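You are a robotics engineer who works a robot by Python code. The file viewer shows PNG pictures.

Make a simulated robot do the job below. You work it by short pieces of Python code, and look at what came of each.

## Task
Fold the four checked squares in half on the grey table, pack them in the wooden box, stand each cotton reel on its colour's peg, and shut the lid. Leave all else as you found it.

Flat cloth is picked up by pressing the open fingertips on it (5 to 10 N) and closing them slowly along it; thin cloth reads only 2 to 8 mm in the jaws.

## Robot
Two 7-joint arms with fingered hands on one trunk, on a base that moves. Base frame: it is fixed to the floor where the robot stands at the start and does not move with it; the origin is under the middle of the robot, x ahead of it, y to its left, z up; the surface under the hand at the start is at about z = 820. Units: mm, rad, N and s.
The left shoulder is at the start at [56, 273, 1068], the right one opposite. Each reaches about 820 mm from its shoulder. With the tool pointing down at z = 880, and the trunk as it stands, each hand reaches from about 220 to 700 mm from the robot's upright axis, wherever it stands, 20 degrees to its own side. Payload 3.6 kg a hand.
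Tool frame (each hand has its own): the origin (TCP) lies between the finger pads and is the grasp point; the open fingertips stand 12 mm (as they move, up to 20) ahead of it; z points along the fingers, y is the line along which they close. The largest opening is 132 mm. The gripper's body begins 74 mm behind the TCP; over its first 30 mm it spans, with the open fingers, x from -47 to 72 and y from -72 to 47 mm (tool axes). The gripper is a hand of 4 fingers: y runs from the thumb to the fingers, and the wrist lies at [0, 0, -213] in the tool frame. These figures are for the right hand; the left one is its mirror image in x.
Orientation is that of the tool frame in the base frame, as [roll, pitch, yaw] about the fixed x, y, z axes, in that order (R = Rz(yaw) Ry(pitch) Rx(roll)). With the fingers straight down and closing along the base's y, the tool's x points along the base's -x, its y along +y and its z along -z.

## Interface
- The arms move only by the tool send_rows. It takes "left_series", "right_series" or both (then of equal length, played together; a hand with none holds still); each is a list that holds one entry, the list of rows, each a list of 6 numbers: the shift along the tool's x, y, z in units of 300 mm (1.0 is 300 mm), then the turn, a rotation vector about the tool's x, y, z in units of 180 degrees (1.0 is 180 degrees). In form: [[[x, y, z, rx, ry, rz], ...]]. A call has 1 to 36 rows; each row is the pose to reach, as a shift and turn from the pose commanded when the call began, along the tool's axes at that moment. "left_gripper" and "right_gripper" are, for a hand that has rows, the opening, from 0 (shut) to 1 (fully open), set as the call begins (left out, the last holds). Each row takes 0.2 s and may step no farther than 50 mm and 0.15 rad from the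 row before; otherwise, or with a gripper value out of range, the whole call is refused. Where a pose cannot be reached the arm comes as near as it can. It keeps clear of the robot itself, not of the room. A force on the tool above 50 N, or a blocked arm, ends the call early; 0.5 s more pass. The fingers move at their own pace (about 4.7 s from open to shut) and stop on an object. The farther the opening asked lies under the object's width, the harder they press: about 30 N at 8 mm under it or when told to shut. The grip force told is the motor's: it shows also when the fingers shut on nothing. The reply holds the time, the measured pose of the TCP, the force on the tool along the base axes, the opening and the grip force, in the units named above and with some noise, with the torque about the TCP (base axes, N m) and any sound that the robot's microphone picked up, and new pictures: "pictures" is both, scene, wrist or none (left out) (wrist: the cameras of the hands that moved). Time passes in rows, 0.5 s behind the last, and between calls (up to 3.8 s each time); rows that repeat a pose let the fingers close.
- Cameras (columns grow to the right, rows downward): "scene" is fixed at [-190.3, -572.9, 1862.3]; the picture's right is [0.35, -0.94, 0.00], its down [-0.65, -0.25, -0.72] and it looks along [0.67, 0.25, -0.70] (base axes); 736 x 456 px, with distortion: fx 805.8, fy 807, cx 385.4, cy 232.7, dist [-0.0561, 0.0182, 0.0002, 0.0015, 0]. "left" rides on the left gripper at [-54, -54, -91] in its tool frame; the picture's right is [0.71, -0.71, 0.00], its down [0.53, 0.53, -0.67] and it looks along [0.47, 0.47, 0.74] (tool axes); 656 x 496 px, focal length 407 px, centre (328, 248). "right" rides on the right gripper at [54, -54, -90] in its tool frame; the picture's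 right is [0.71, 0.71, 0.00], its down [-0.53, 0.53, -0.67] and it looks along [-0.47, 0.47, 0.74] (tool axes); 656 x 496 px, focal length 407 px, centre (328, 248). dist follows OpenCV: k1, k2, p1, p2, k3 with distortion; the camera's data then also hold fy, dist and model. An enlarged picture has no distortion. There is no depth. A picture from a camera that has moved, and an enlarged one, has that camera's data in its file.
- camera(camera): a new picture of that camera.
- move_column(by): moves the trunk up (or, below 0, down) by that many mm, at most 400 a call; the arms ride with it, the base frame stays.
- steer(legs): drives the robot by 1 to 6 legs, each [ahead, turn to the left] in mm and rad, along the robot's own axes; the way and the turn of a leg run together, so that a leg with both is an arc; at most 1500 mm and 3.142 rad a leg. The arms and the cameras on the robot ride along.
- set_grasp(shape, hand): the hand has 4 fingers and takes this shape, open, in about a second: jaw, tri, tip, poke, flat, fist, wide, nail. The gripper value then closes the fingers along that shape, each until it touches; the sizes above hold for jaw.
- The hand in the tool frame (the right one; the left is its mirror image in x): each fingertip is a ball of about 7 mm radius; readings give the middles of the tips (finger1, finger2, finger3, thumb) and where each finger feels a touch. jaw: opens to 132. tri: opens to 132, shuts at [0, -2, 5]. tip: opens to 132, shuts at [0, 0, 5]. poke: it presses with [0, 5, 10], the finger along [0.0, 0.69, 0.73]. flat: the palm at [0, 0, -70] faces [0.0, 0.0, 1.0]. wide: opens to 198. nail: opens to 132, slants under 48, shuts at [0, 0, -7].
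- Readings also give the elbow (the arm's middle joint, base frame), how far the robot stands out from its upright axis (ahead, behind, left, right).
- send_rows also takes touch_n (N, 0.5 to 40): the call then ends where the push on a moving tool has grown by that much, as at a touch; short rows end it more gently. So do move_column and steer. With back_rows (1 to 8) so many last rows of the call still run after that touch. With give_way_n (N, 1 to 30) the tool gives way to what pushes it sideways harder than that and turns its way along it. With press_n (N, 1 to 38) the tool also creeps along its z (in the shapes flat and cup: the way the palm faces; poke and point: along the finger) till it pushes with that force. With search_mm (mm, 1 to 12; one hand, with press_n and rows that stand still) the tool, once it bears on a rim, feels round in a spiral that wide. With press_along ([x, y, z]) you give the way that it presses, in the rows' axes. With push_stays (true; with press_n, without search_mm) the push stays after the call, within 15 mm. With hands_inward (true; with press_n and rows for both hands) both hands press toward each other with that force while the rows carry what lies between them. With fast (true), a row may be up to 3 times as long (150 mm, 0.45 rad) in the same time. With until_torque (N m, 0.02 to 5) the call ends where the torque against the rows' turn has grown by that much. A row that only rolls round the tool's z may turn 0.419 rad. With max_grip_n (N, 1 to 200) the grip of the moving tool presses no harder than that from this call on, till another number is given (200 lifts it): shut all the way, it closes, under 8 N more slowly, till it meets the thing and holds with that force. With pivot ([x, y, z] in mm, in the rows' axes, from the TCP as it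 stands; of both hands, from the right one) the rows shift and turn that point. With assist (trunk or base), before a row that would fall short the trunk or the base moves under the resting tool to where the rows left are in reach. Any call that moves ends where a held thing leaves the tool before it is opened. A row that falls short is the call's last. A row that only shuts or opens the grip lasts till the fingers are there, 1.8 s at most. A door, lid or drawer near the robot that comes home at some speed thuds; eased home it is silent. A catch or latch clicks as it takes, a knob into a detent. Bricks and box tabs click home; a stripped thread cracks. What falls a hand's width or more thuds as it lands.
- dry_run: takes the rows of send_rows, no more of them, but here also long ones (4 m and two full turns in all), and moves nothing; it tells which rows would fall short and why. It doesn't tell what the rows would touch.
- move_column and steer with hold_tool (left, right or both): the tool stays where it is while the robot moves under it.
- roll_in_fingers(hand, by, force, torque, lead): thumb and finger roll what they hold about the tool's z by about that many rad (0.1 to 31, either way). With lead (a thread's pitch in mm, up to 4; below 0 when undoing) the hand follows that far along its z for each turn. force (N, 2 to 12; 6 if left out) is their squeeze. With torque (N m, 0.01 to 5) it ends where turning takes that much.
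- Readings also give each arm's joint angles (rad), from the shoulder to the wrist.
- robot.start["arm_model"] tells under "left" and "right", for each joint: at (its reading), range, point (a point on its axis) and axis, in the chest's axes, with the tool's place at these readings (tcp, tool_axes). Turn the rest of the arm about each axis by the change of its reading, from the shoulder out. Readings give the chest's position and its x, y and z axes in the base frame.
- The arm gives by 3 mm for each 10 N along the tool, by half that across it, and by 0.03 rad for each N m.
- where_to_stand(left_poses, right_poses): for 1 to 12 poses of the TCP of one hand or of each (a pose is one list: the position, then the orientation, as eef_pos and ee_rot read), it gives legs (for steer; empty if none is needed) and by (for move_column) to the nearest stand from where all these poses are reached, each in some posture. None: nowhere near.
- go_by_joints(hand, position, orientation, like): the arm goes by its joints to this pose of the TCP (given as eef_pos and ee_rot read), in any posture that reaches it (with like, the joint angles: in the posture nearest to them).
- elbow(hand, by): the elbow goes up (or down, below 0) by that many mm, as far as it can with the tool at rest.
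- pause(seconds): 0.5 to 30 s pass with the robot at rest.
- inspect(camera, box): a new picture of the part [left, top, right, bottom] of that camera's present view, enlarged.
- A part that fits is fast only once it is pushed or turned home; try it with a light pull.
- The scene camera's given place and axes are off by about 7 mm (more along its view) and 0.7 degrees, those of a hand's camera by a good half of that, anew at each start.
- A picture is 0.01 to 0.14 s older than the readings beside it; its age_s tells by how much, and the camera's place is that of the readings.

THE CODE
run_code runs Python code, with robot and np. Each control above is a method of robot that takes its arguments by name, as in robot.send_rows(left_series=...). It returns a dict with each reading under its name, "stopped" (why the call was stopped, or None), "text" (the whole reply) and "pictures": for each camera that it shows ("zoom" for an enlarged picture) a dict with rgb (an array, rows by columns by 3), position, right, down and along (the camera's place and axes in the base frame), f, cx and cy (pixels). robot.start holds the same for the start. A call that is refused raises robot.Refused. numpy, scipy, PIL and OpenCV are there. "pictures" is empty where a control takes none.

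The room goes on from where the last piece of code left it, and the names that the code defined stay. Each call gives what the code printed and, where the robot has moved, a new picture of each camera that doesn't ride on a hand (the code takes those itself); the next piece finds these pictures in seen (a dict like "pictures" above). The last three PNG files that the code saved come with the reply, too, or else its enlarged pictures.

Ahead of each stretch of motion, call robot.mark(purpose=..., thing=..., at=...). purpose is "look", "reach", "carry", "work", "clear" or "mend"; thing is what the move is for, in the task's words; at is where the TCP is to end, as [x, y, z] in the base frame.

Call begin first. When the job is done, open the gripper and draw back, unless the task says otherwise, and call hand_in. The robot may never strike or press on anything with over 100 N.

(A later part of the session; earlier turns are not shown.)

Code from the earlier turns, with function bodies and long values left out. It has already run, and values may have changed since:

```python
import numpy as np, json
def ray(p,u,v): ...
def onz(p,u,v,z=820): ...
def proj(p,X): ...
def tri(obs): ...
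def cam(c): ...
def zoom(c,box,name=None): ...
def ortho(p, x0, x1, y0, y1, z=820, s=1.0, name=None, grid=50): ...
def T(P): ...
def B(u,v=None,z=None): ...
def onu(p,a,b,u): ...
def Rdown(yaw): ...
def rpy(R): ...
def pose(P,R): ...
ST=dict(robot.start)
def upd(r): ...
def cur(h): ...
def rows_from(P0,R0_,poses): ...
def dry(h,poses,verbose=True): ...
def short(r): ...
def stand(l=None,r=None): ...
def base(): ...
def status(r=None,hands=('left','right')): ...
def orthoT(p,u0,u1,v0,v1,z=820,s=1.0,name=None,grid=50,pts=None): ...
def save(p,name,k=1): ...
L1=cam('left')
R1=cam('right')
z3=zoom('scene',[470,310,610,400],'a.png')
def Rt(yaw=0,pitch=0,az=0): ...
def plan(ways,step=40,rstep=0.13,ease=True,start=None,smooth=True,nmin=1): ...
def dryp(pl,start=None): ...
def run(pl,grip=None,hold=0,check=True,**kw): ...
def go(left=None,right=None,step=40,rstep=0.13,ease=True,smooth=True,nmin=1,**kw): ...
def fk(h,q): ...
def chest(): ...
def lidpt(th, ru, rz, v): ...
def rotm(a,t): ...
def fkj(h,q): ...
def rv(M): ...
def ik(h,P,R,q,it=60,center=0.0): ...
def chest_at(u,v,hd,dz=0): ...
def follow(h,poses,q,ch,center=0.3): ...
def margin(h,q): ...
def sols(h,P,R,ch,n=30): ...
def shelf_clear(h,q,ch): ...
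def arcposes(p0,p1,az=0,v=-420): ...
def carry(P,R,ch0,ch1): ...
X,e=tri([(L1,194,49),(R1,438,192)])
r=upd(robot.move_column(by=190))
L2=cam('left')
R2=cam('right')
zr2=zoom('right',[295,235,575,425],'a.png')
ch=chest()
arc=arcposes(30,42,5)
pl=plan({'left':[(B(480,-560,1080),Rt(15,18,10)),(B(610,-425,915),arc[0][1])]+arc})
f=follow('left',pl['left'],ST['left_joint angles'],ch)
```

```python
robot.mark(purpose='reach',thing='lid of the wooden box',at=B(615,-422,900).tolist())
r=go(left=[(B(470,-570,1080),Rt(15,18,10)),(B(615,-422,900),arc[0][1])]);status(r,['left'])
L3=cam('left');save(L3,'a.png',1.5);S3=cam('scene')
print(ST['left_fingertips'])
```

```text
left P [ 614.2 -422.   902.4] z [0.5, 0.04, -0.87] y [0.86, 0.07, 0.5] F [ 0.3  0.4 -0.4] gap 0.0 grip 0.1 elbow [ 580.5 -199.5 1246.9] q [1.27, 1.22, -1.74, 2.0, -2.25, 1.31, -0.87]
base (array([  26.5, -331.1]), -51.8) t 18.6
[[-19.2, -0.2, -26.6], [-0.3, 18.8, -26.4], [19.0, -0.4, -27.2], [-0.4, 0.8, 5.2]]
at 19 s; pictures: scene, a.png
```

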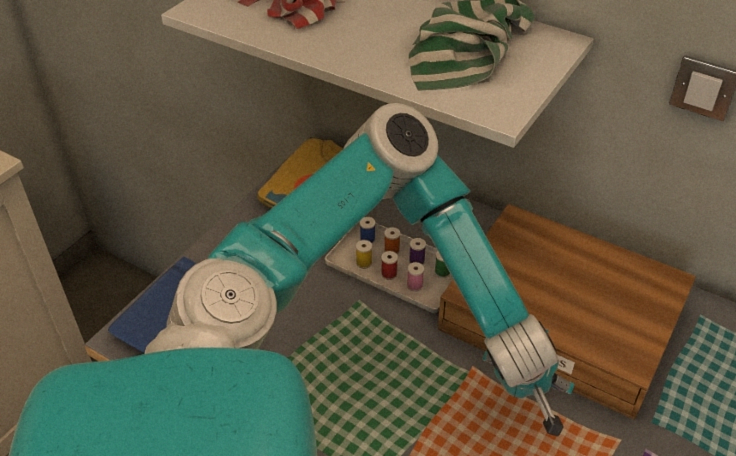

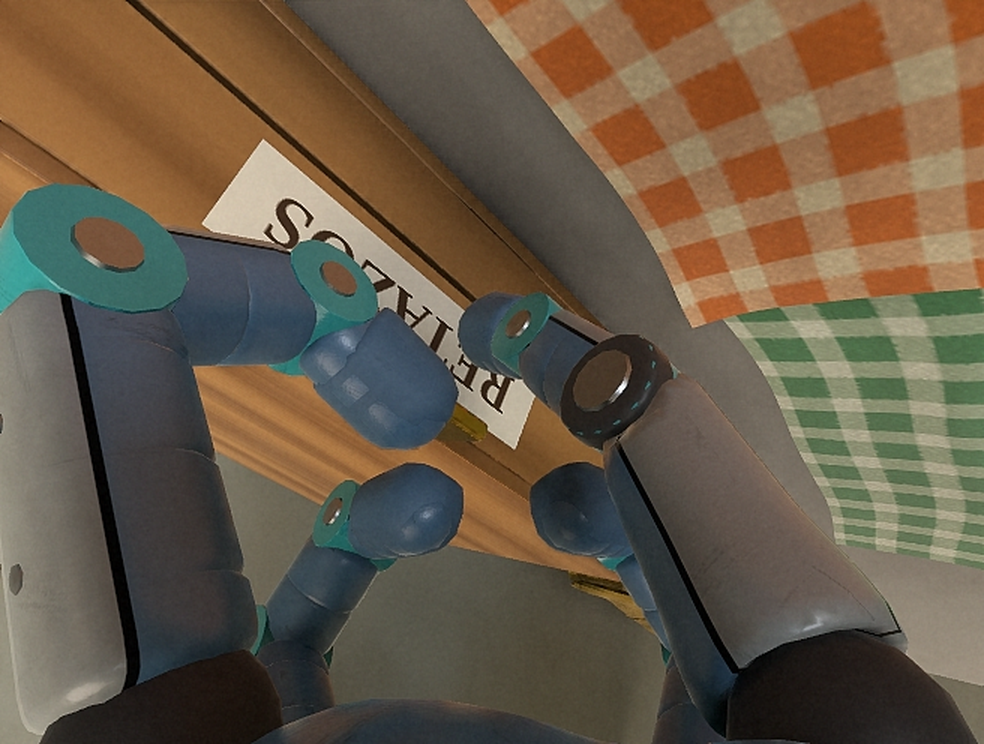

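```python
for n,a,b in [('lab br',(263,139),(526,323)),('lab tr',(203,221),(542,265)),('lab tl',(515,449),(176,102)),('orange corner',(694,326),(29,280))]:
    X,e=tri([(L3,a[0]/1.5,a[1]/1.5),(z3,*b)]);print(n,T(X),e)
zz=zoom('left',[280,240,380,320],'a.png')
print('box foot',[T(onz(L3,a/1.5,b/1.5,820)) for a,b in [(284,0),(440,157),(612,332)]])
for z in(892,895,898):print(z,[T(onz(z3,a,b,z)) for a,b in [(246,162),(427,243),(272,117),(452,197)]])
```

```text
lab br [ 681.5 -468.1  857.5] [1.6, 1.6]
lab tr [ 681.8 -468.1  886.3] [1.5, 1.5]
lab tl [ 684.1 -346.9  884.3] [0.6, 0.6]
orange corner [ 645.1 -320.4  818.4] [0.5, 0.5]
box foot [array([ 680.4, -485.6,  820. ]), array([ 679.1, -426. ,  820. ]), array([ 677.8, -326.3,  820. ])]
892 [array([ 667.3, -376.5,  892. ]), array([ 667.3, -435.1,  892. ]), array([ 687.2, -376.1,  892. ]), array([ 687.1, -434.9,  892. ])]
895 [array([ 665. , -377.2,  895. ]), array([ 665. , -435.6,  895. ]), array([ 684.8, -376.8,  895. ]), array([ 684.7, -435.4,  895. ])]
898 [array([ 662.6, -377.9,  898. ]), array([ 662.7, -436.1,  898. ]), array([ 682.4, -377.5,  898. ]), array([ 682.3, -435.9,  898. ])]
at 19 s; pictures: a.png
```

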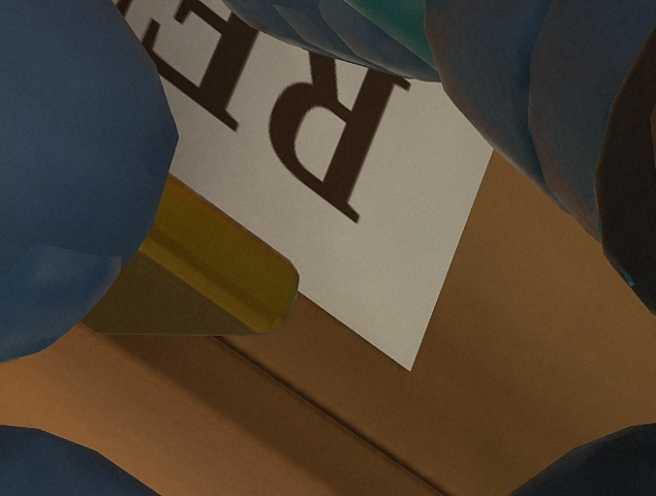

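```python
HU,HZ=937.,892.
def lidpose(t,v=-417,ru=672.5,rz=884,p0=30,p1=42,az=5):
    R_=Rt(az,p0+(p1-p0)*t/96,az);return (lidpt(t,ru+2*t/90,rz,v)-5*R_[:,2],R_)
R_=arc[0][1]
robot.mark(purpose='reach',thing='lid of the wooden box',at=B(670,-417,882).tolist())
r=go(left=[(B(645,-418,882),R_),(B(672.5,-417,877)-5*R_[:,2],R_)],step=15);status(r,['left'])
print([k for k in r.keys() if k not in robot.start])
if not r['stopped'] and np.linalg.norm(ST['left_force'])<6:
    robot.mark(purpose='work',thing='lid of the wooden box',at=lidpose(60)[0].tolist())
    r=go(left=[lidpose(t) for t in range(0,61,5)],step=20);status(r,['left']);print(r['text'])
L4=cam('left');save(L4,'a.png',1.5)
```

```text
left P [ 668.6 -417.4  881.5] z [0.5, 0.04, -0.87] y [0.86, 0.08, 0.5] F [-2.9  0.3 -0.6] gap 0.0 grip 0.1 elbow [ 581.  -196.2 1243. ] q [1.26, 1.23, -1.78, 1.81, -2.24, 1.15, -1.0]
base (array([  26.5, -331.1]), -51.8) t 20.2
  > left_touch: [[-21.3, 2.5, -20.2], -, [35.9, 6.4, -19.0], -]
['left_touch', "left joints allow a turn about the tool's z of"]
left P [ 795.6 -417.2 1120.9] z [0.61, 0.06, -0.79] y [0.79, 0.07, 0.61] F [-0.7  1.4  0.2] gap 0.0 grip 0.1 elbow [ 567.  -159.4 1332.1] q [1.61, 1.43, -1.64, 1.57, -1.95, 1.34, -1.6]
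base (array([  26.5, -331.1]), -51.8) t 23.6
  > left_touch: [-, -, -, [-3.1, 4.3, 10.0]]
t: 23.6
left_eef_pos: [707.2, -554.0, 1120.9]
left_ee_rot: [2.487, -0.004, 1.477]
left_force: [-0.4, 1.5, 0.2]
left_ft_torque: [-0.07, 0.0, -0.03]
left_finger_gap: 0.0
left_grip_force: 0.1
left_shape: poke
left_fingertips: [[-19.2, -0.2, -26.6], [-0.3, 18.8, -26.4], [19.0, -0.4, -27.2], [0.1, 3.0, 4.9]]
left_touch: [-, -, -, [-3.1, 4.3, 10.0]]
left_joint angles: [1.606, 1.433, -1.641, 1.573, -1.951, 1.335, -1.6]
left_elbow: [528.9, -259.1, 1332.1]
right_eef_pos: [-256.0, -744.7, 1306.7]
right_ee_rot: [3.135, 0.0, 2.061]
right_force: [-0.1, 0.0, 0.1]
right_ft_torque: [-0.01, -0.01, 0.0]
right_finger_gap: 131.9
right_grip_force: 0.1
right_shape: jaw
right_fingertips: [[71.0, 0.6, 4.7], [-0.9, 71.7, 5.2], [-72.1, 0.2, 4.4], [0.0, -73.6, 5.4]]
right_joint angles: [0.389, 2.519, -0.003, 1.944, -0.555, 1.614, 1.892]
right_elbow: [-454.9, -536.0, 1483.0]
left joints allow a turn about the tool's z of: [1.396, -4.712]
trunk travel left (down, up): [-507.0, 169.0]
robot x, y, heading: [-33.7, -330.4, -1.086]
stands out: [590.0, 250.0, 610.0, 540.0]
chest position: [-35.8, -332.3, 1229.7]
chest axes: [[0.4661, -0.8847, -0.0095], [0.8847, 0.4661, 0.0001], [0.0044, -0.0084, 1.0]]
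at 24 s; pictures: scene, a.png
```

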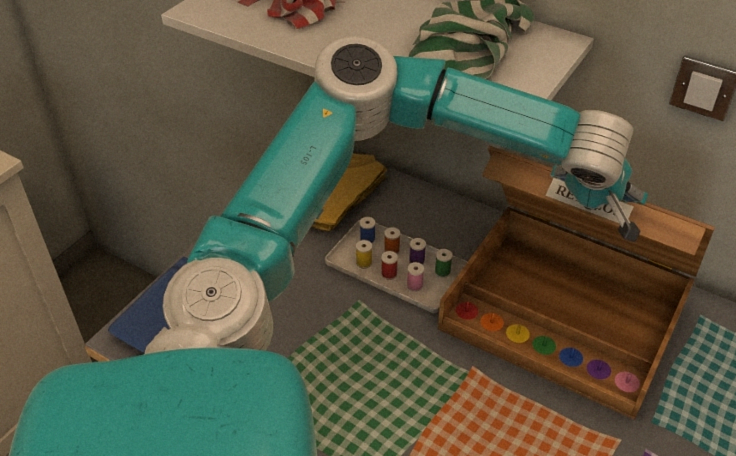

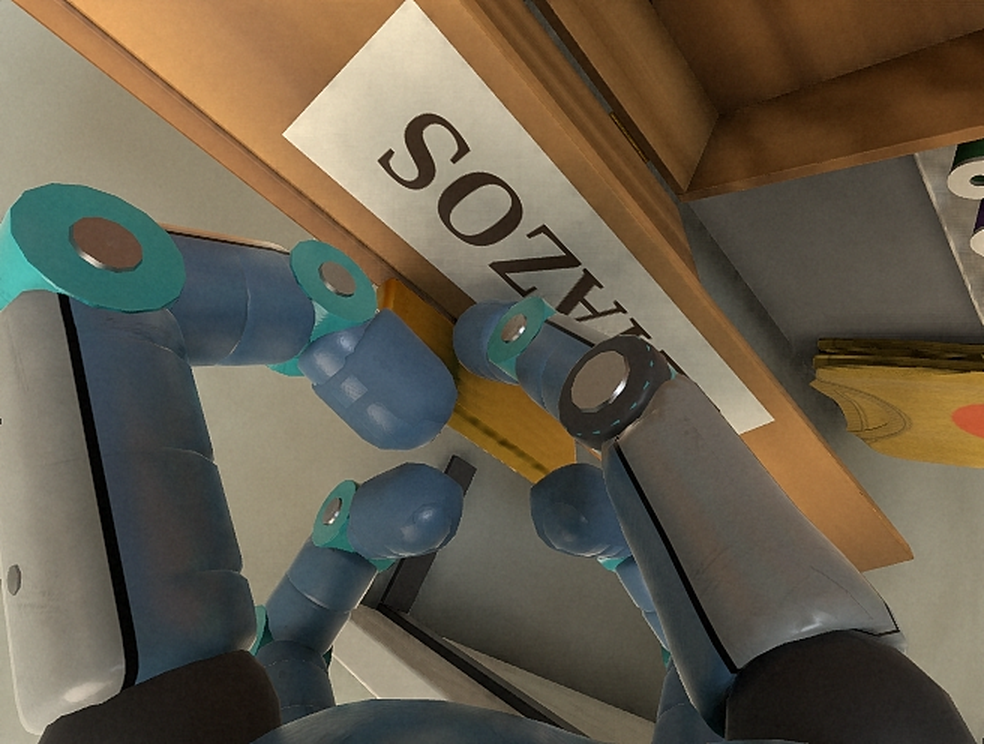

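```python
from scipy.optimize import least_squares
def lp(th,hu,hz,ru,rz,v):
    a=np.radians(th);du,dz=ru-hu,rz-hz
    return B(hu+du*np.cos(a)+dz*np.sin(a),v,hz-du*np.sin(a)+dz*np.cos(a))
obs=[((682.5,886,-468),(283,134)),((682.5,857,-468),(412,-2)),((682.5,857,-347),(775,421))]
def res(x): return np.concatenate([proj(L4,lp(x[0],x[1],x[2],a[0],a[1],a[2]+x[3]))[0]-np.array(b)/1.5 for a,b in obs]+[[(x[1]-937)/2,(x[2]-892)/2]])
s=least_squares(res,[60,937,892,0]);print(s.x,s.fun)
P,R=cur('left');tip=T(P+R@np.array([0.1,3,4.9]));a=np.radians(s.x[0]);du,dz=tip[0]-s.x[1],tip[2]-s.x[2]
print('tip in lid frame',s.x[1]+du*np.cos(a)-dz*np.sin(a),s.x[2]+du*np.sin(a)+dz*np.cos(a))
print('bracket on wall',T(onu(L4,460/1.5,458/1.5,992)),T(onu(L4,400/1.5,612/1.5,992)))
zb=zoom('scene',[425,190,725,425],'a.png')
print(dryp(plan({'left':[lidpose(t) for t in range(65,101,5)]},step=15)))
```

```text
[ 58.9 940.7 893.2  -0.6] [ 2.1 -2.3 -1.4  0.6 -0.5  2.2  1.9  0.6]
tip in lid frame 675.2969855922975 889.8559272912195
bracket on wall [ 992.  -272.7 1102.4] [ 992.  -262.9 1191.7]
left hand would fall short: row 13, 14 (row 13: the arm is stretched; short by 3.0 mm and 0.0 rad; no clear posture reaches the last pose from here; it does with the base 100.0 mm ahead and 0.0 to the left; it does with the tool turned by [-0.052, -0.524, 0.0] rad about the base axes; with assist the robot looks for a place from which the rows are in reach)
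at 24 s; pictures: scene, a.png
```

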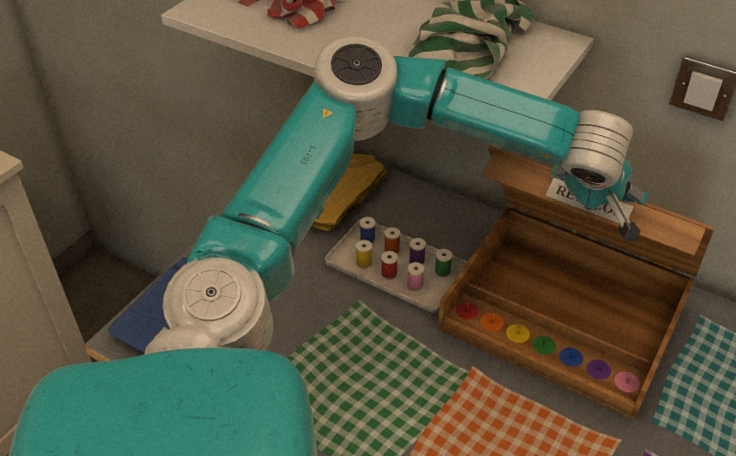

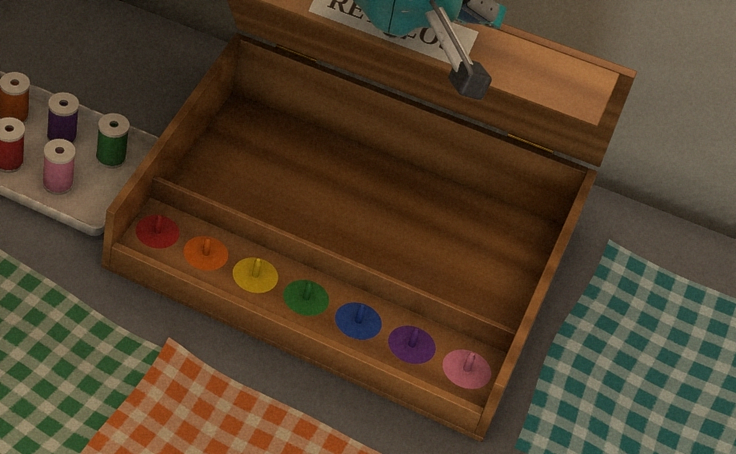

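```python
HU,HZ=938.5,893.5
robot.mark(purpose='work',thing='lid of the wooden box',at=lidpose(96)[0].tolist())
def lidpose2(t): 
    R_=Rt(5,37.5+(46-37.5)*(t-60)/36,5);return (lidpt(t,674,886,-417)-5*R_[:,2],R_)
r=go(left=[lidpose2(t) for t in (65,70,75,80,85,90,93,96)],step=14);status(r,['left'])
L5=cam('left');save(L5,'a.png',1.5)
```

```text
left P [ 954.7 -416.9 1164.5] z [0.72, 0.06, -0.69] y [0.69, 0.06, 0.72] F [0.7 0.3 6.1] gap 0.0 grip 0.1 elbow [ 568.8 -257.5 1302. ] q [1.54, 1.11, -1.59, 0.64, -1.9, 1.06, -2.15]
base (array([  26.5, -331.1]), -51.8) t 26.8
  > left_touch: [-, -, -, [-0.6, -15.6, -3.7]]
at 27 s; pictures: scene, a.png
```

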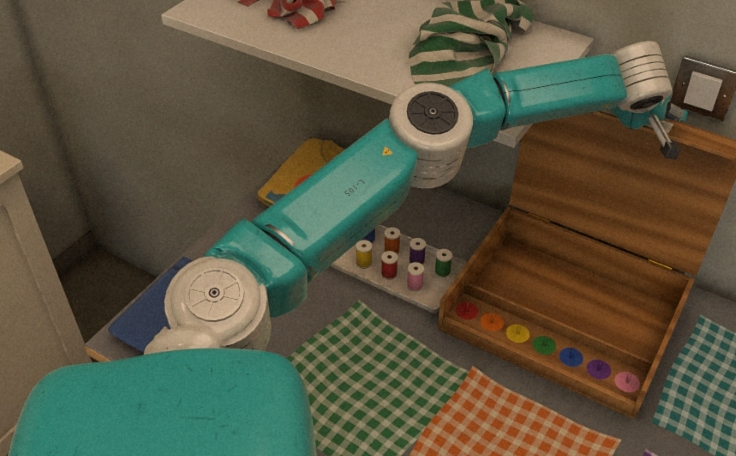

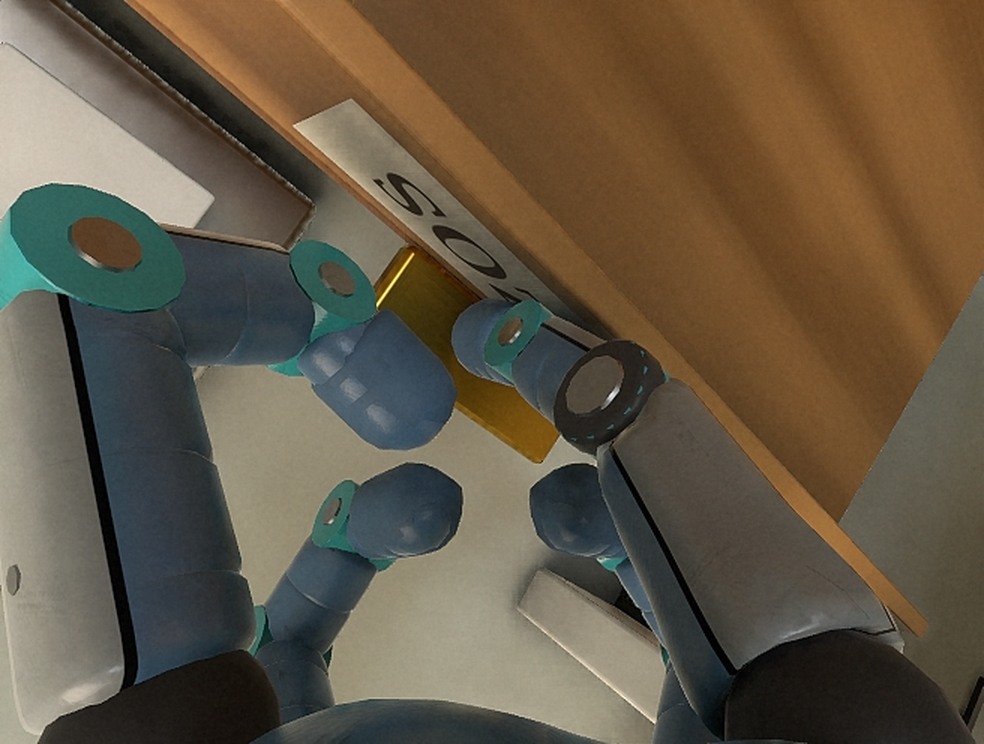

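```python
P,R=cur('left')
robot.mark(purpose='clear',thing='lid of the wooden box',at=(P+B(-45,0,25)).tolist())
r=go(left=[(P+B(-6,0,8),R),(P+B(-45,0,25),R)],step=14);status(r,['left'])
L6=cam('left');save(L6,'a.png',1.5);S6=cam('scene')
```

```text
left P [ 911.2 -416.7 1186. ] z [0.72, 0.06, -0.69] y [0.69, 0.06, 0.72] F [ 1.2  1.  -0.5] gap 0.0 grip 0.1 elbow [ 570.  -208.6 1328.8] q [1.62, 1.28, -1.62, 1.03, -1.99, 1.19, -1.94]
base (array([  26.5, -331.2]), -51.8) t 28.2
at 28 s; pictures: scene, a.png
```

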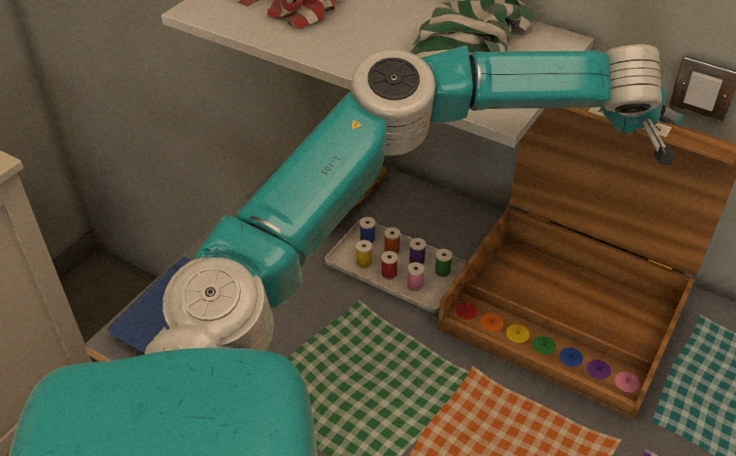

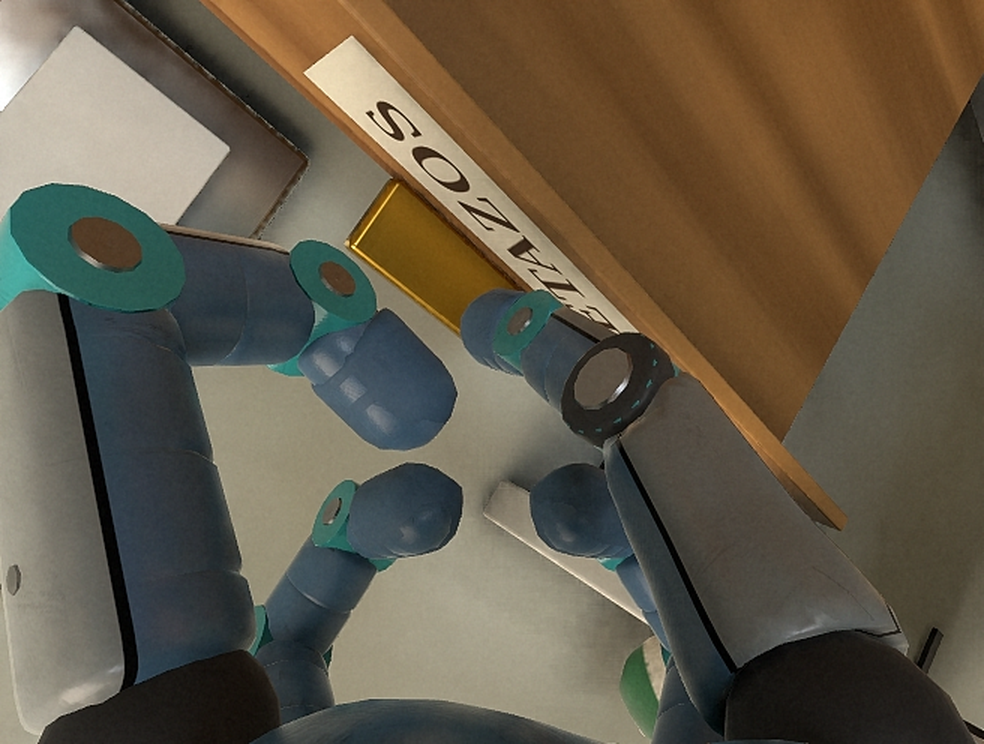

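```python
ch=chest_at(112,-345,0)
qL=np.array([2.175,0.428,-1.349,1.267,-1.049,1.684,-0.237]);qR=np.array([0.586,2.32,0.061,1.99,-0.653,1.768,2.091])
s0={'left':carry(np.array(robot.start['left_eef_pos']),Rdown(0),chest_at(0,0,10.4),ch),'right':carry(np.array(robot.start['right_eef_pos']),Rdown(0),chest_at(0,0,10.4),ch)}
for h,q,v,vg in(('left',qL,-337,-100),('right',qR,-555,-310)):
  for yaw in (0,179.9):
    w=[(B(620,v,950),Rt(yaw)),(B(620,v,832),Rt(yaw)),(B(520,v,930),Rt(yaw,10,0)),(B(410,v,840),Rt(yaw,30,0)),(B(640,vg,832),Rt(yaw)),(B(410,vg+30,840),Rt(yaw,30,0))]
    st=s0[h];qq=q;out=[]
    for x in w:
        pl=plan({h:[x]},start={h:st},step=50,rstep=.2);f=follow(h,pl[h],qq,ch);qq=f[-1][0];st=x
        out.append((round(max(a[1] for a in f)),np.round(qq,1).tolist(),f[-1][2].round().tolist()))
    print(h,yaw);[print('   ',o) for o in out]
for n,a,b in [('tab corner',(411,247),(397,180)),('tab end L',(538,463),None),('label tr',(293,126),(303,73)),('label br',(353,99),(353,36)),('flap left end',(920,637),(841,529))]:
    if b: X,e=tri([(L5,a[0]/1.5,a[1]/1.5),(L6,b[0]/1.5,b[1]/1.5)]);print(n,T(X),e)
obs=[((682.5,886,-468),(303,73)),((682.5,857,-468),(353,36)),((663,891,-436),(346,245))]
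def res(x): return np.concatenate([proj(L6,lp(x[0],x[1],x[2],a[0],a[1],a[2]+x[3]))[0]-np.array(b)/1.5 for a,b in obs]+[[(x[1]-938.5)/1,(x[2]-893.5)/2]])
s=least_squares(res,[95,937,892,0]);print(s.x,s.fun)
```

```text
left 0
    (0, [2.0, 0.4, -1.6, 1.2, -1.1, 1.5, -2.1], [462.0, -95.0, 1178.0])
    (0, [1.8, 0.4, -1.6, 1.2, -1.3, 1.3, -2.0], [481.0, -90.0, 1106.0])
    (0, [2.1, 0.6, -1.5, 1.8, -1.3, 1.3, -1.5], [452.0, -56.0, 1202.0])
    (0, [2.2, 0.3, -1.7, 2.3, -1.9, 1.3, -0.6], [443.0, -152.0, 1198.0])
    (0, [1.6, 1.0, -1.5, 1.6, -1.4, 1.3, -2.3], [435.0, 96.0, 1103.0])
    (126, [0.5, 0.9, -0.3, 2.5, -2.2, 2.0, -2.1], [304.0, 161.0, 876.0])
left 179.9
    (0, [2.1, 0.4, -1.7, 1.2, -1.0, 1.4, 1.1], [457.0, -99.0, 1188.0])
    (0, [1.8, 0.4, -1.6, 1.2, -1.3, 1.3, 1.1], [480.0, -93.0, 1113.0])
    (0, [2.1, 0.6, -1.6, 1.8, -1.3, 1.3, 1.6], [451.0, -57.0, 1205.0])
    (0, [2.0, 0.3, -1.6, 2.3, -1.9, 1.4, 2.5], [459.0, -139.0, 1168.0])
    (0, [1.6, 1.0, -1.6, 1.6, -1.4, 1.3, 0.9], [435.0, 94.0, 1108.0])
    (210, [0.2, -0.4, 0.7, 2.5, -2.8, 2.0, -0.6], [200.0, -162.0, 746.0])
right 0
    (282, [-0.6, 2.5, 0.4, 1.7, -0.3, 0.8, 2.9], [291.0, -815.0, 1243.0])
    (280, [-0.9, 2.5, 0.5, 1.8, -0.3, 0.6, 2.9], [322.0, -825.0, 1201.0])
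    (263, [-0.3, 2.5, 0.1, 2.2, -0.2, 0.4, 2.9], [244.0, -813.0, 1273.0])
    (229, [-0.4, 2.5, -0.0, 2.5, -0.4, -0.1, 3.0], [254.0, -816.0, 1266.0])
    (468, [-1.1, 2.5, 0.9, 2.0, -0.2, 0.3, 3.0], [335.0, -824.0, 1183.0])
    (608, [0.1, 2.5, 0.9, 2.5, 1.5, -0.4, 2.6], [170.0, -783.0, 1311.0])
right 179.9
    (682, [-1.1, 2.5, 2.5, 0.4, -2.0, 2.0, 0.3], [324.0, -815.0, 1211.0])
    (634, [-1.1, 2.5, 2.5, 0.1, -2.6, 2.0, -0.5], [324.0, -815.0, 1211.0])
    (619, [-1.1, 2.5, 2.5, 0.1, -2.6, 2.0, -0.6], [324.0, -815.0, 1211.0])
    (703, [-1.1, 2.5, 2.5, 0.1, -2.6, 2.0, -0.5], [324.0, -815.0, 1211.0])
    (883, [-1.1, 2.5, 2.5, 0.1, -2.6, 2.0, -0.4], [324.0, -815.0, 1211.0])
    (966, [-1.1, 2.5, 2.5, 0.1, -2.6, 2.0, -0.4], [324.0, -815.0, 1211.0])
tab corner [ 971.5 -434.7 1151.7] [2.0, 2.0]
label tr [ 922.5 -471.3 1166.1] [0.8, 0.8]
label br [ 886.3 -473.3 1173.9] [1.9, 1.9]
flap left end [ 936.4 -205.9 1146.7] [3.5, 3.5]
[ 93.6 941.8 896.1  -1. ] [-1.4 -1.5 -4.9  1.   9.2 -0.2  3.3  1.3]
at 28 s; pictures: none, as the robot has not moved
```

```python
robot.mark(purpose='clear',thing='lid of the wooden box',at=B(540,-400,1225).tolist())
r=go(left=[(B(750,-420,1215),Rt(3,25,3)),(B(540,-400,1225),Rt(0,0,0))],step=45);status(r,['left'])
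L7=cam('left');save(L7,'a.png',1.2)
robot.mark(purpose='reach',thing='orange checked square',at=B(620,-340,830).tolist())
r=upd(robot.steer(legs=[[0,float(np.radians(40))],[85,float(np.radians(11.8))]],hold_tool='left'));status(r)
```

```text
left P [ 540.1 -400.  1225.6] z [-0.01, 0.0, -1.0] y [1.0, -0.0, -0.01] F [0.2 0.3 0.3] gap 0.0 grip 0.0 elbow [ 543.  -116.8 1379.1] q [1.87, 1.58, -1.42, 1.93, -1.09, 1.74, -1.48]
base (array([  26.5, -331.1]), -51.8) t 31.4
left P [ 539.5 -398.3 1226.9] z [-0.01, 0.0, -1.0] y [1.0, 0.01, -0.01] F [ 0.   0.5 -0.3] gap 0.0 grip 0.0 elbow [ 427.7 -136.1 1392. ] q [2.01, 0.42, -1.31, 1.23, -1.14, 1.7, -1.88]
right P [ 374.4 -725.4 1307.2] z [-0.0, 0.0, -1.0] y [-0.02, 1.0, 0.0] F [-0.3 -0.2  0.2] gap 131.9 grip 0.0 elbow [ 108.  -832.2 1494. ] q [0.32, 2.56, 0.13, 1.98, -0.49, 1.58, 1.98]
base (array([ 110.6, -382.4]), 0.5) t 40.2
at 40 s; pictures: scene, a.png
```

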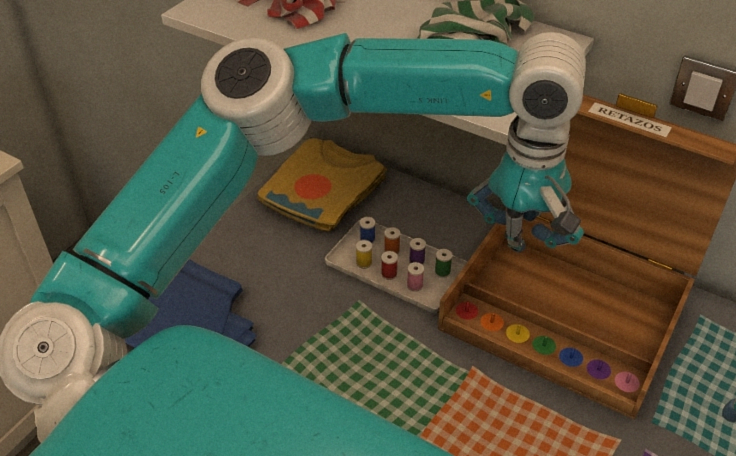

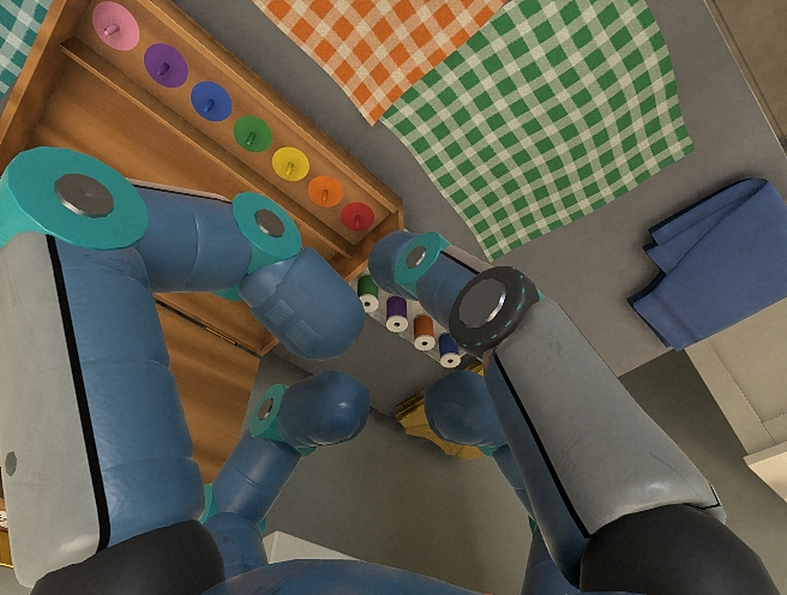

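```python
r=upd(robot.move_column(by=-220));status(r)
r=upd(robot.set_grasp(shape='tip',hand='left'));r=upd(robot.set_grasp(shape='tip',hand='right'))
print(ST['left_fingertips'],ST['right_fingertips'],T(ST['chest position']),ST['chest axes'])
L8=cam('left');R8=cam('right');S8=cam('scene')
save(L8,'a.png',1.2);save(R8,'b.png',1.2)
ch=chest()
for yaw in (0,180):
    for q,el in sols('right',B(620,-555,900),Rt(yaw),ch,30): print(yaw,np.round(q,2).tolist(),el)
```

```text
left P [ 540.7 -398.  1006.6] z [-0.01, 0.0, -1.0] y [1.0, 0.01, -0.01] F [ 0.2  1.  -0.1] gap 0.0 grip 0.1 elbow [ 463.4 -131.5 1138.1] q [1.98, 0.42, -1.09, 1.33, -1.29, 1.84, -1.74]
right P [ 375.9 -724.6 1087. ] z [-0.0, 0.0, -1.0] y [-0.02, 1.0, 0.0] F [-0.1 -0.1 -0.2] gap 131.9 grip 0.1 elbow [ 110.9 -837.6 1266. ] q [0.56, 2.56, 0.04, 2.04, -0.48, 1.61, 2.0]
base (array([ 110.6, -382.4]), 0.5) t 43.4
[[-96.5, -0.5, -8.7], [0.1, 73.4, 4.9], [97.2, 0.0, -10.1], [-0.1, -73.1, 5.9]] [[91.9, -0.7, -5.2], [-0.9, 71.7, 5.2], [-91.4, -0.5, -5.7], [0.0, -73.6, 5.4]] [ 131.1 -381.3 1009.9] [[0.9797, -0.1701, -0.1061], [0.171, 0.9853, 0.0], [0.1045, -0.0182, 0.9944]]
0 [2.42, -0.38, 2.43, 1.57, 1.24, 1.45, 2.58] [ 362.3 -425.3 1137.2]
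0 [1.86, 0.94, -1.5, 1.58, 1.88, -1.49, 1.01] [ 444.4 -784.9 1125.8]
0 [2.43, -0.37, 2.45, 1.57, -1.91, -1.44, -0.56] [ 362.  -426.2 1139.9]
0 [1.88, 0.94, -1.54, 1.58, -1.24, 1.47, -2.14] [ 442.9 -783.2 1132.2]
180 [2.43, -0.38, 2.43, 1.57, 1.24, 1.45, -0.56] [ 362.3 -425.5 1137.7]
180 [1.93, 0.94, -1.62, 1.58, -1.19, 1.43, 0.99] [ 440.1 -779.8 1143.6]
180 [2.43, -0.38, 2.43, 1.57, -1.9, -1.45, 2.58] [ 362.2 -425.4 1137.7]
180 [1.88, 0.94, -1.53, 1.58, 1.9, -1.48, -2.13] [ 443.2 -783.8 1130.6]
at 45 s; pictures: scene, a.png, b.png
```

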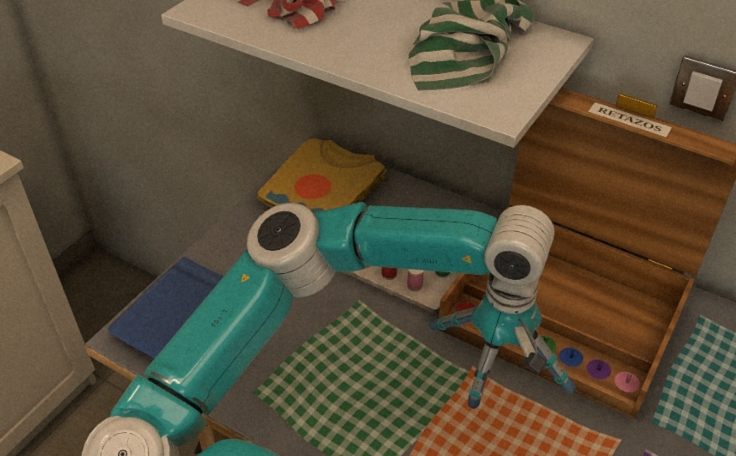

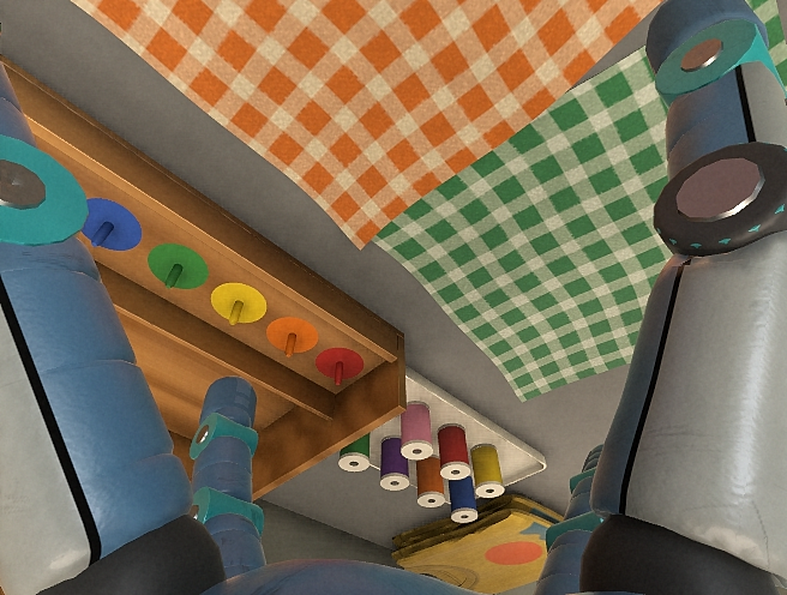

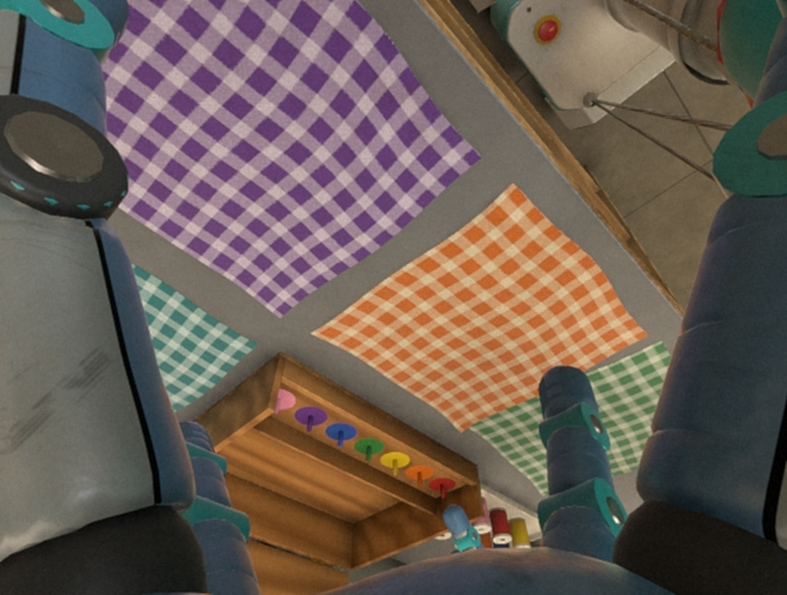

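```python
a=orthoT(R8,350,720,-650,-50,821,1.6,None,25);b=orthoT(L8,350,720,-650,-50,821,1.6,None,25)
save(np.vstack([a,b]),'a.png')
k=1.2
print('R',[T(onz(R8,x/k,y/k,821)) for x,y in [(312,333),(463,431),(648,336),(513,184)]])
print('L',[T(onz(L8,x/k,y/k,821)) for x,y in [(360,250),(523,402)]])
for n,a_,b_ in [('blue',(112,224),(341,435)),('green',(177,266),(369,449)),('yellow',(239,302),(395,461)),('orange',(292,336),(419,474)),('red',(339,364),(441,486))]:
    X,e=tri([(L8,a_[0]/k,a_[1]/k),(R8,b_[0]/k,b_[1]/k)]);print(n,T(X),e)
orthoT(S8,650,1000,-620,50,826,1.6,'b.png',25)
```

```text
R [array([ 641.8, -572.1,  821. ]), array([ 643.3, -316.8,  821. ]), array([ 390.2, -320.3,  821. ]), array([ 389.6, -569.9,  821. ])]
L [array([ 645. , -324.9,  821. ]), array([665.8, -98.9, 821. ])]
blue [ 719.8 -455.4  853. ] [3.0, 3.0]
green [ 716.8 -413.   855.9] [1.7, 1.7]
yellow [ 716.  -368.2  854.5] [1.2, 1.2]
orange [ 715.3 -324.   855.9] [0.8, 0.8]
red [ 713.2 -281.9  857.7] [1.0, 1.0]
at 45 s; pictures: a.png, b.png
```

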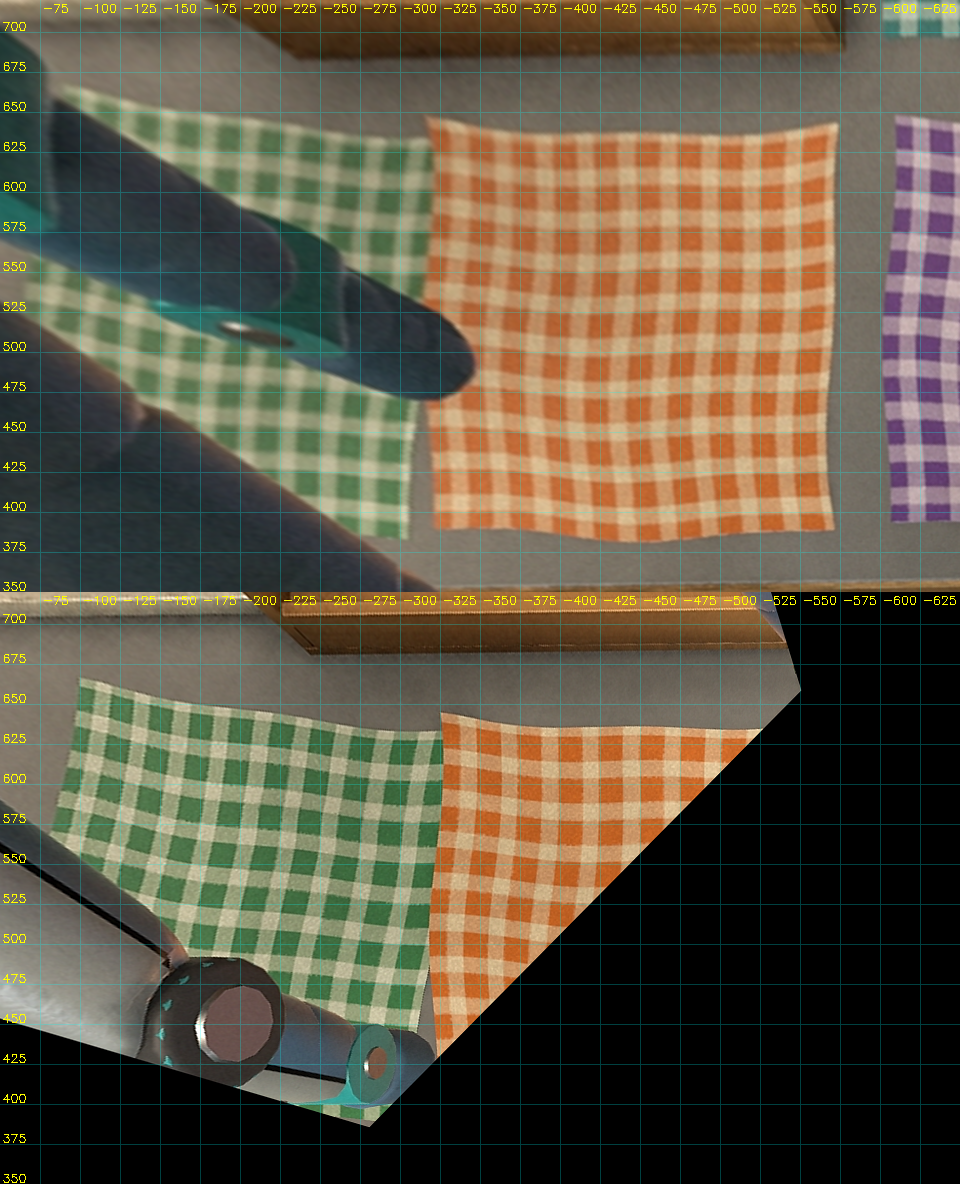

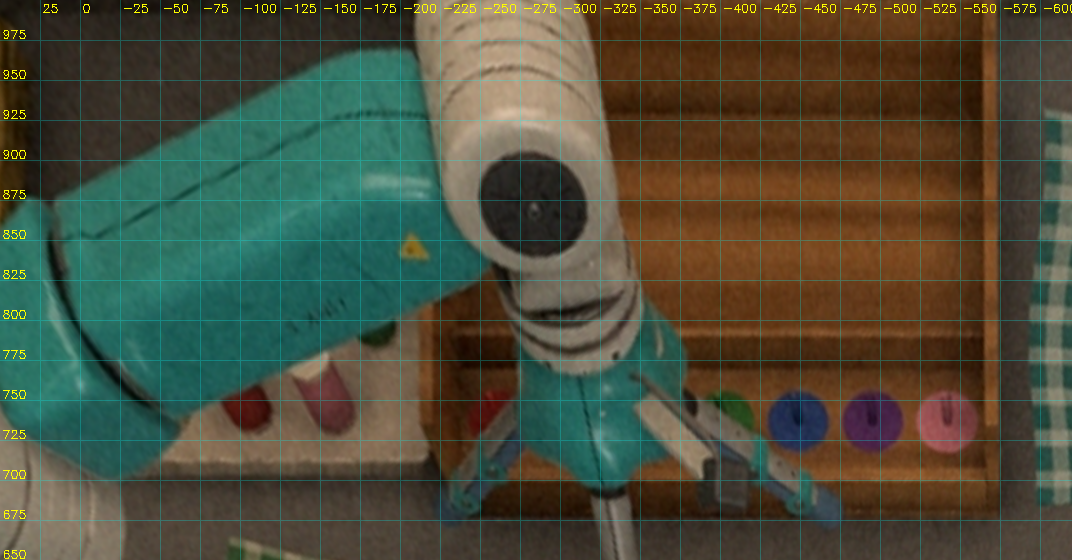

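```python
YW=14
def fold_poses(v,u0,u1,yaw,z0=833,h=105,tilt=35,zend=840,dv=0,az=0):
    out=[]
    for s in np.linspace(0,1,9)[1:]:
        a=np.pi*s
        out.append((B((u0+u1)/2+(u0-u1)/2*np.cos(a),v+dv*s,z0+(zend-z0)*s+h*np.sin(a)),Rt(yaw,tilt*s,az)))
    return out
wl=[(B(600,-358,900),Rt(YW)),(B(612,-355,840),Rt(YW))]
wr=[(B(590,-580,930),Rt(170+YW)),(B(612,-554,840),Rt(180+YW))]
pl=plan({'left':wl,'right':wr});print(len(pl['left']),dryp(pl))
pl=plan({'left':wl+fold_poses(-355,612,410,YW),'right':wr+fold_poses(-554,612,410,180+YW)});print(len(pl['left']),dryp(pl))
```

```text
16 right hand would fall short: row 10, 11, 12, 13, 14, 15, 16 (row 10: joint 2 at its end (1 is at the shoulder); short by 26.0 mm and 0.14 rad; another posture of the arm reaches the last pose; with assist the robot looks for a place from which the rows are in reach)
24 right hand would fall short: row 10, 11, 12, 13, 14, 15, 16, 17, 18, 19, 20, 22, 23, 24 (row 10: joint 2 at its end (1 is at the shoulder); short by 26.0 mm and 0.14 rad; the last pose is in reach with the trunk moved by -200.0 mm; with assist the robot looks for a place from which the rows are in reach)
at 45 s; pictures: scene
```

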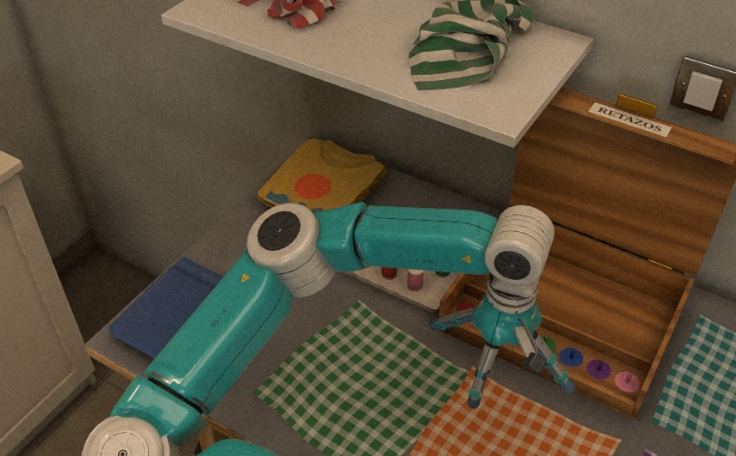

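```python
ch=chest();c,C=ch
Pt,Rt_=B(570,-640,985),Rt(180+YW)
q,e,O=ik('right',C.T@(Pt-c),C.T@Rt_,[1.9,1.1,-1.55,1.6,-1.2,1.5,1.0],60,0.3);print(np.round(q,2).tolist(),e)
q0=np.array(ST['right_joint angles'])
for s in np.linspace(0,1,8):
    P,R,J,O=fkj('right',q0+(q-q0)*s);print(T(c+C@P),T(C@R[:,2]).round(2).tolist(),T(c+C@O[3]))
robot.mark(purpose='reach',thing='orange checked square',at=B(612,-554,835).tolist())
r=upd(robot.go_by_joints(hand='right',position=Pt.tolist(),orientation=rpy(Rt_).tolist(),like=q.tolist()));status(r)
R9=cam('right');save(R9,'a.png')
```

```text
[2.12, 1.25, -1.67, 1.75, -1.07, 1.56, 0.64] 0.00028437086182059605
[ 375.  -724.8 1088.8] [-0.0, 0.0, -1.0] [ 111.5 -838.2 1265.3]
[ 393.1 -762.7 1084.5] [0.09, 0.17, -0.98] [ 109.8 -890.2 1220. ]
[ 420.1 -780.9 1064.9] [0.12, 0.31, -0.94] [ 132.8 -928.4 1174.9]
[ 454.8 -775.2 1039.2] [0.09, 0.4, -0.91] [ 176.4 -949.1 1139.8]
[ 491.2 -748.  1015.1] [0.03, 0.42, -0.91] [ 232.1 -950.3 1122.1]
[ 523.1 -708.4  996.6] [-0.03, 0.36, -0.93] [ 289.5 -932.1 1125.3]
[ 548.4 -668.7  985.4] [-0.05, 0.21, -0.98] [ 337.9 -896.6 1148.6]
[ 570. -640.  985.] [0.0, 0.0, -1.0] [ 368.4 -847.6 1187.5]
left P [ 541.5 -397.9 1006.3] z [-0.01, 0.0, -1.0] y [1.0, 0.01, -0.01] F [0.1 0.5 0.2] gap 131.5 grip 0.1 elbow [ 463.4 -131.5 1138.1] q [1.98, 0.42, -1.09, 1.33, -1.29, 1.84, -1.75]
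right P [ 569.5 -640.2  985.3] z [-0.0, 0.0, -1.0] y [-0.97, -0.24, 0.0] F [-0.1 -0.   0.1] gap 131.9 grip 0.1 elbow [ 369.7 -851.1 1181. ] q [2.08, 1.25, -1.6, 1.76, -1.08, 1.59, 0.66]
base (array([ 110.6, -382.4]), 0.4) t 49.4
at 49 s; pictures: scene, a.png
```

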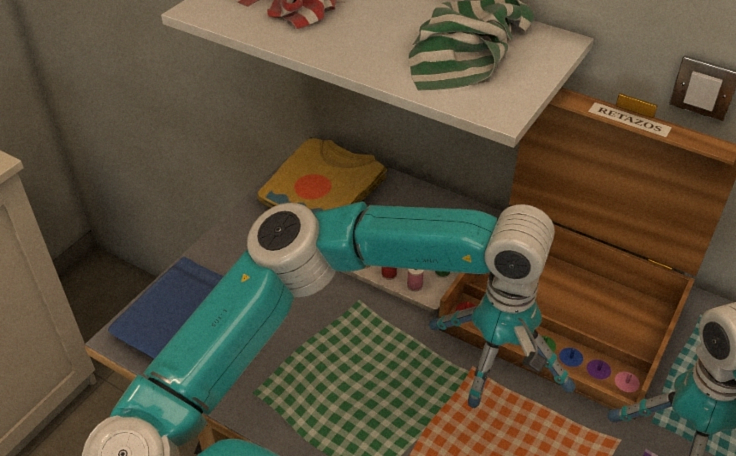

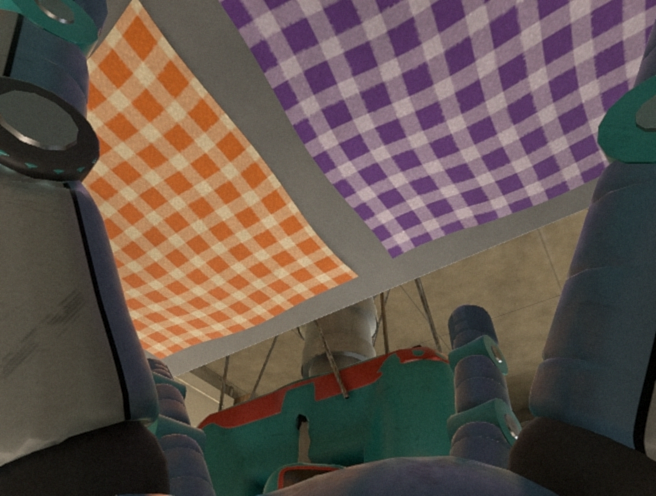

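```python
print([T(onz(R9,x,y,821)) for x,y in [(135,-2),(357,277)]])
wl=[(B(605,-357,890),Rt(YW)),(B(612,-355,840),Rt(YW))]
wr=[(B(607,-562,890),Rt(180+YW)),(B(612,-554,840),Rt(180+YW))]
pl=plan({'left':wl+fold_poses(-355,612,410,YW),'right':wr+fold_poses(-554,612,410,180+YW)});print(len(pl['left']),dryp(pl))
robot.mark(purpose='reach',thing='orange checked square',at=B(612,-355,833).tolist())
r=go(left=wl,right=wr,grip=34,nmin=17);status(r)
print(ST['left_fingertips'],ST['right_fingertips'])
L10=cam('left');R10=cam('right');save(L10,'a.png');save(R10,'b.png')
```

```text
[array([ 649.3, -565.1,  821. ]), array([ 394.2, -564.3,  821. ])]
14 right hand would fall short: row 11, 12, 13, 14 (row 11: joint 4 at its end (1 is at the shoulder); short by 9.0 mm and 0.017 rad; the last pose is in reach with the trunk moved by -200.0 mm; with assist the robot looks for a place from which the rows are in reach)
left P [ 610.8 -355.4  840. ] z [-0.0, 0.0, -1.0] y [0.97, 0.24, -0.0] F [-0.   0.6 -0.2] gap 34.2 grip 0.1 elbow [ 481.3  -96.8 1059.1] q [1.73, 0.46, -1.33, 1.33, -1.46, 1.55, -1.69]
right P [ 612.3 -554.   839.3] z [0.0, -0.01, -1.0] y [-0.97, -0.24, 0.0] F [-0.1 -0.   0. ] gap 33.8 grip 0.1 elbow [ 447.  -779.8 1125. ] q [1.87, 0.92, -1.7, 1.66, -1.26, 1.3, 0.8]
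base (array([ 110.6, -382.4]), 0.4) t 53.8
[[-94.9, 0.6, -7.4], [0.5, 23.3, 5.1], [95.7, -0.2, -8.3], [0.2, -22.9, 4.9]] [[91.7, -0.1, -6.0], [-0.5, 23.4, 4.4], [-92.3, 0.1, -5.9], [0.4, -24.1, 6.0]]
at 54 s; pictures: scene, a.png, b.png
```

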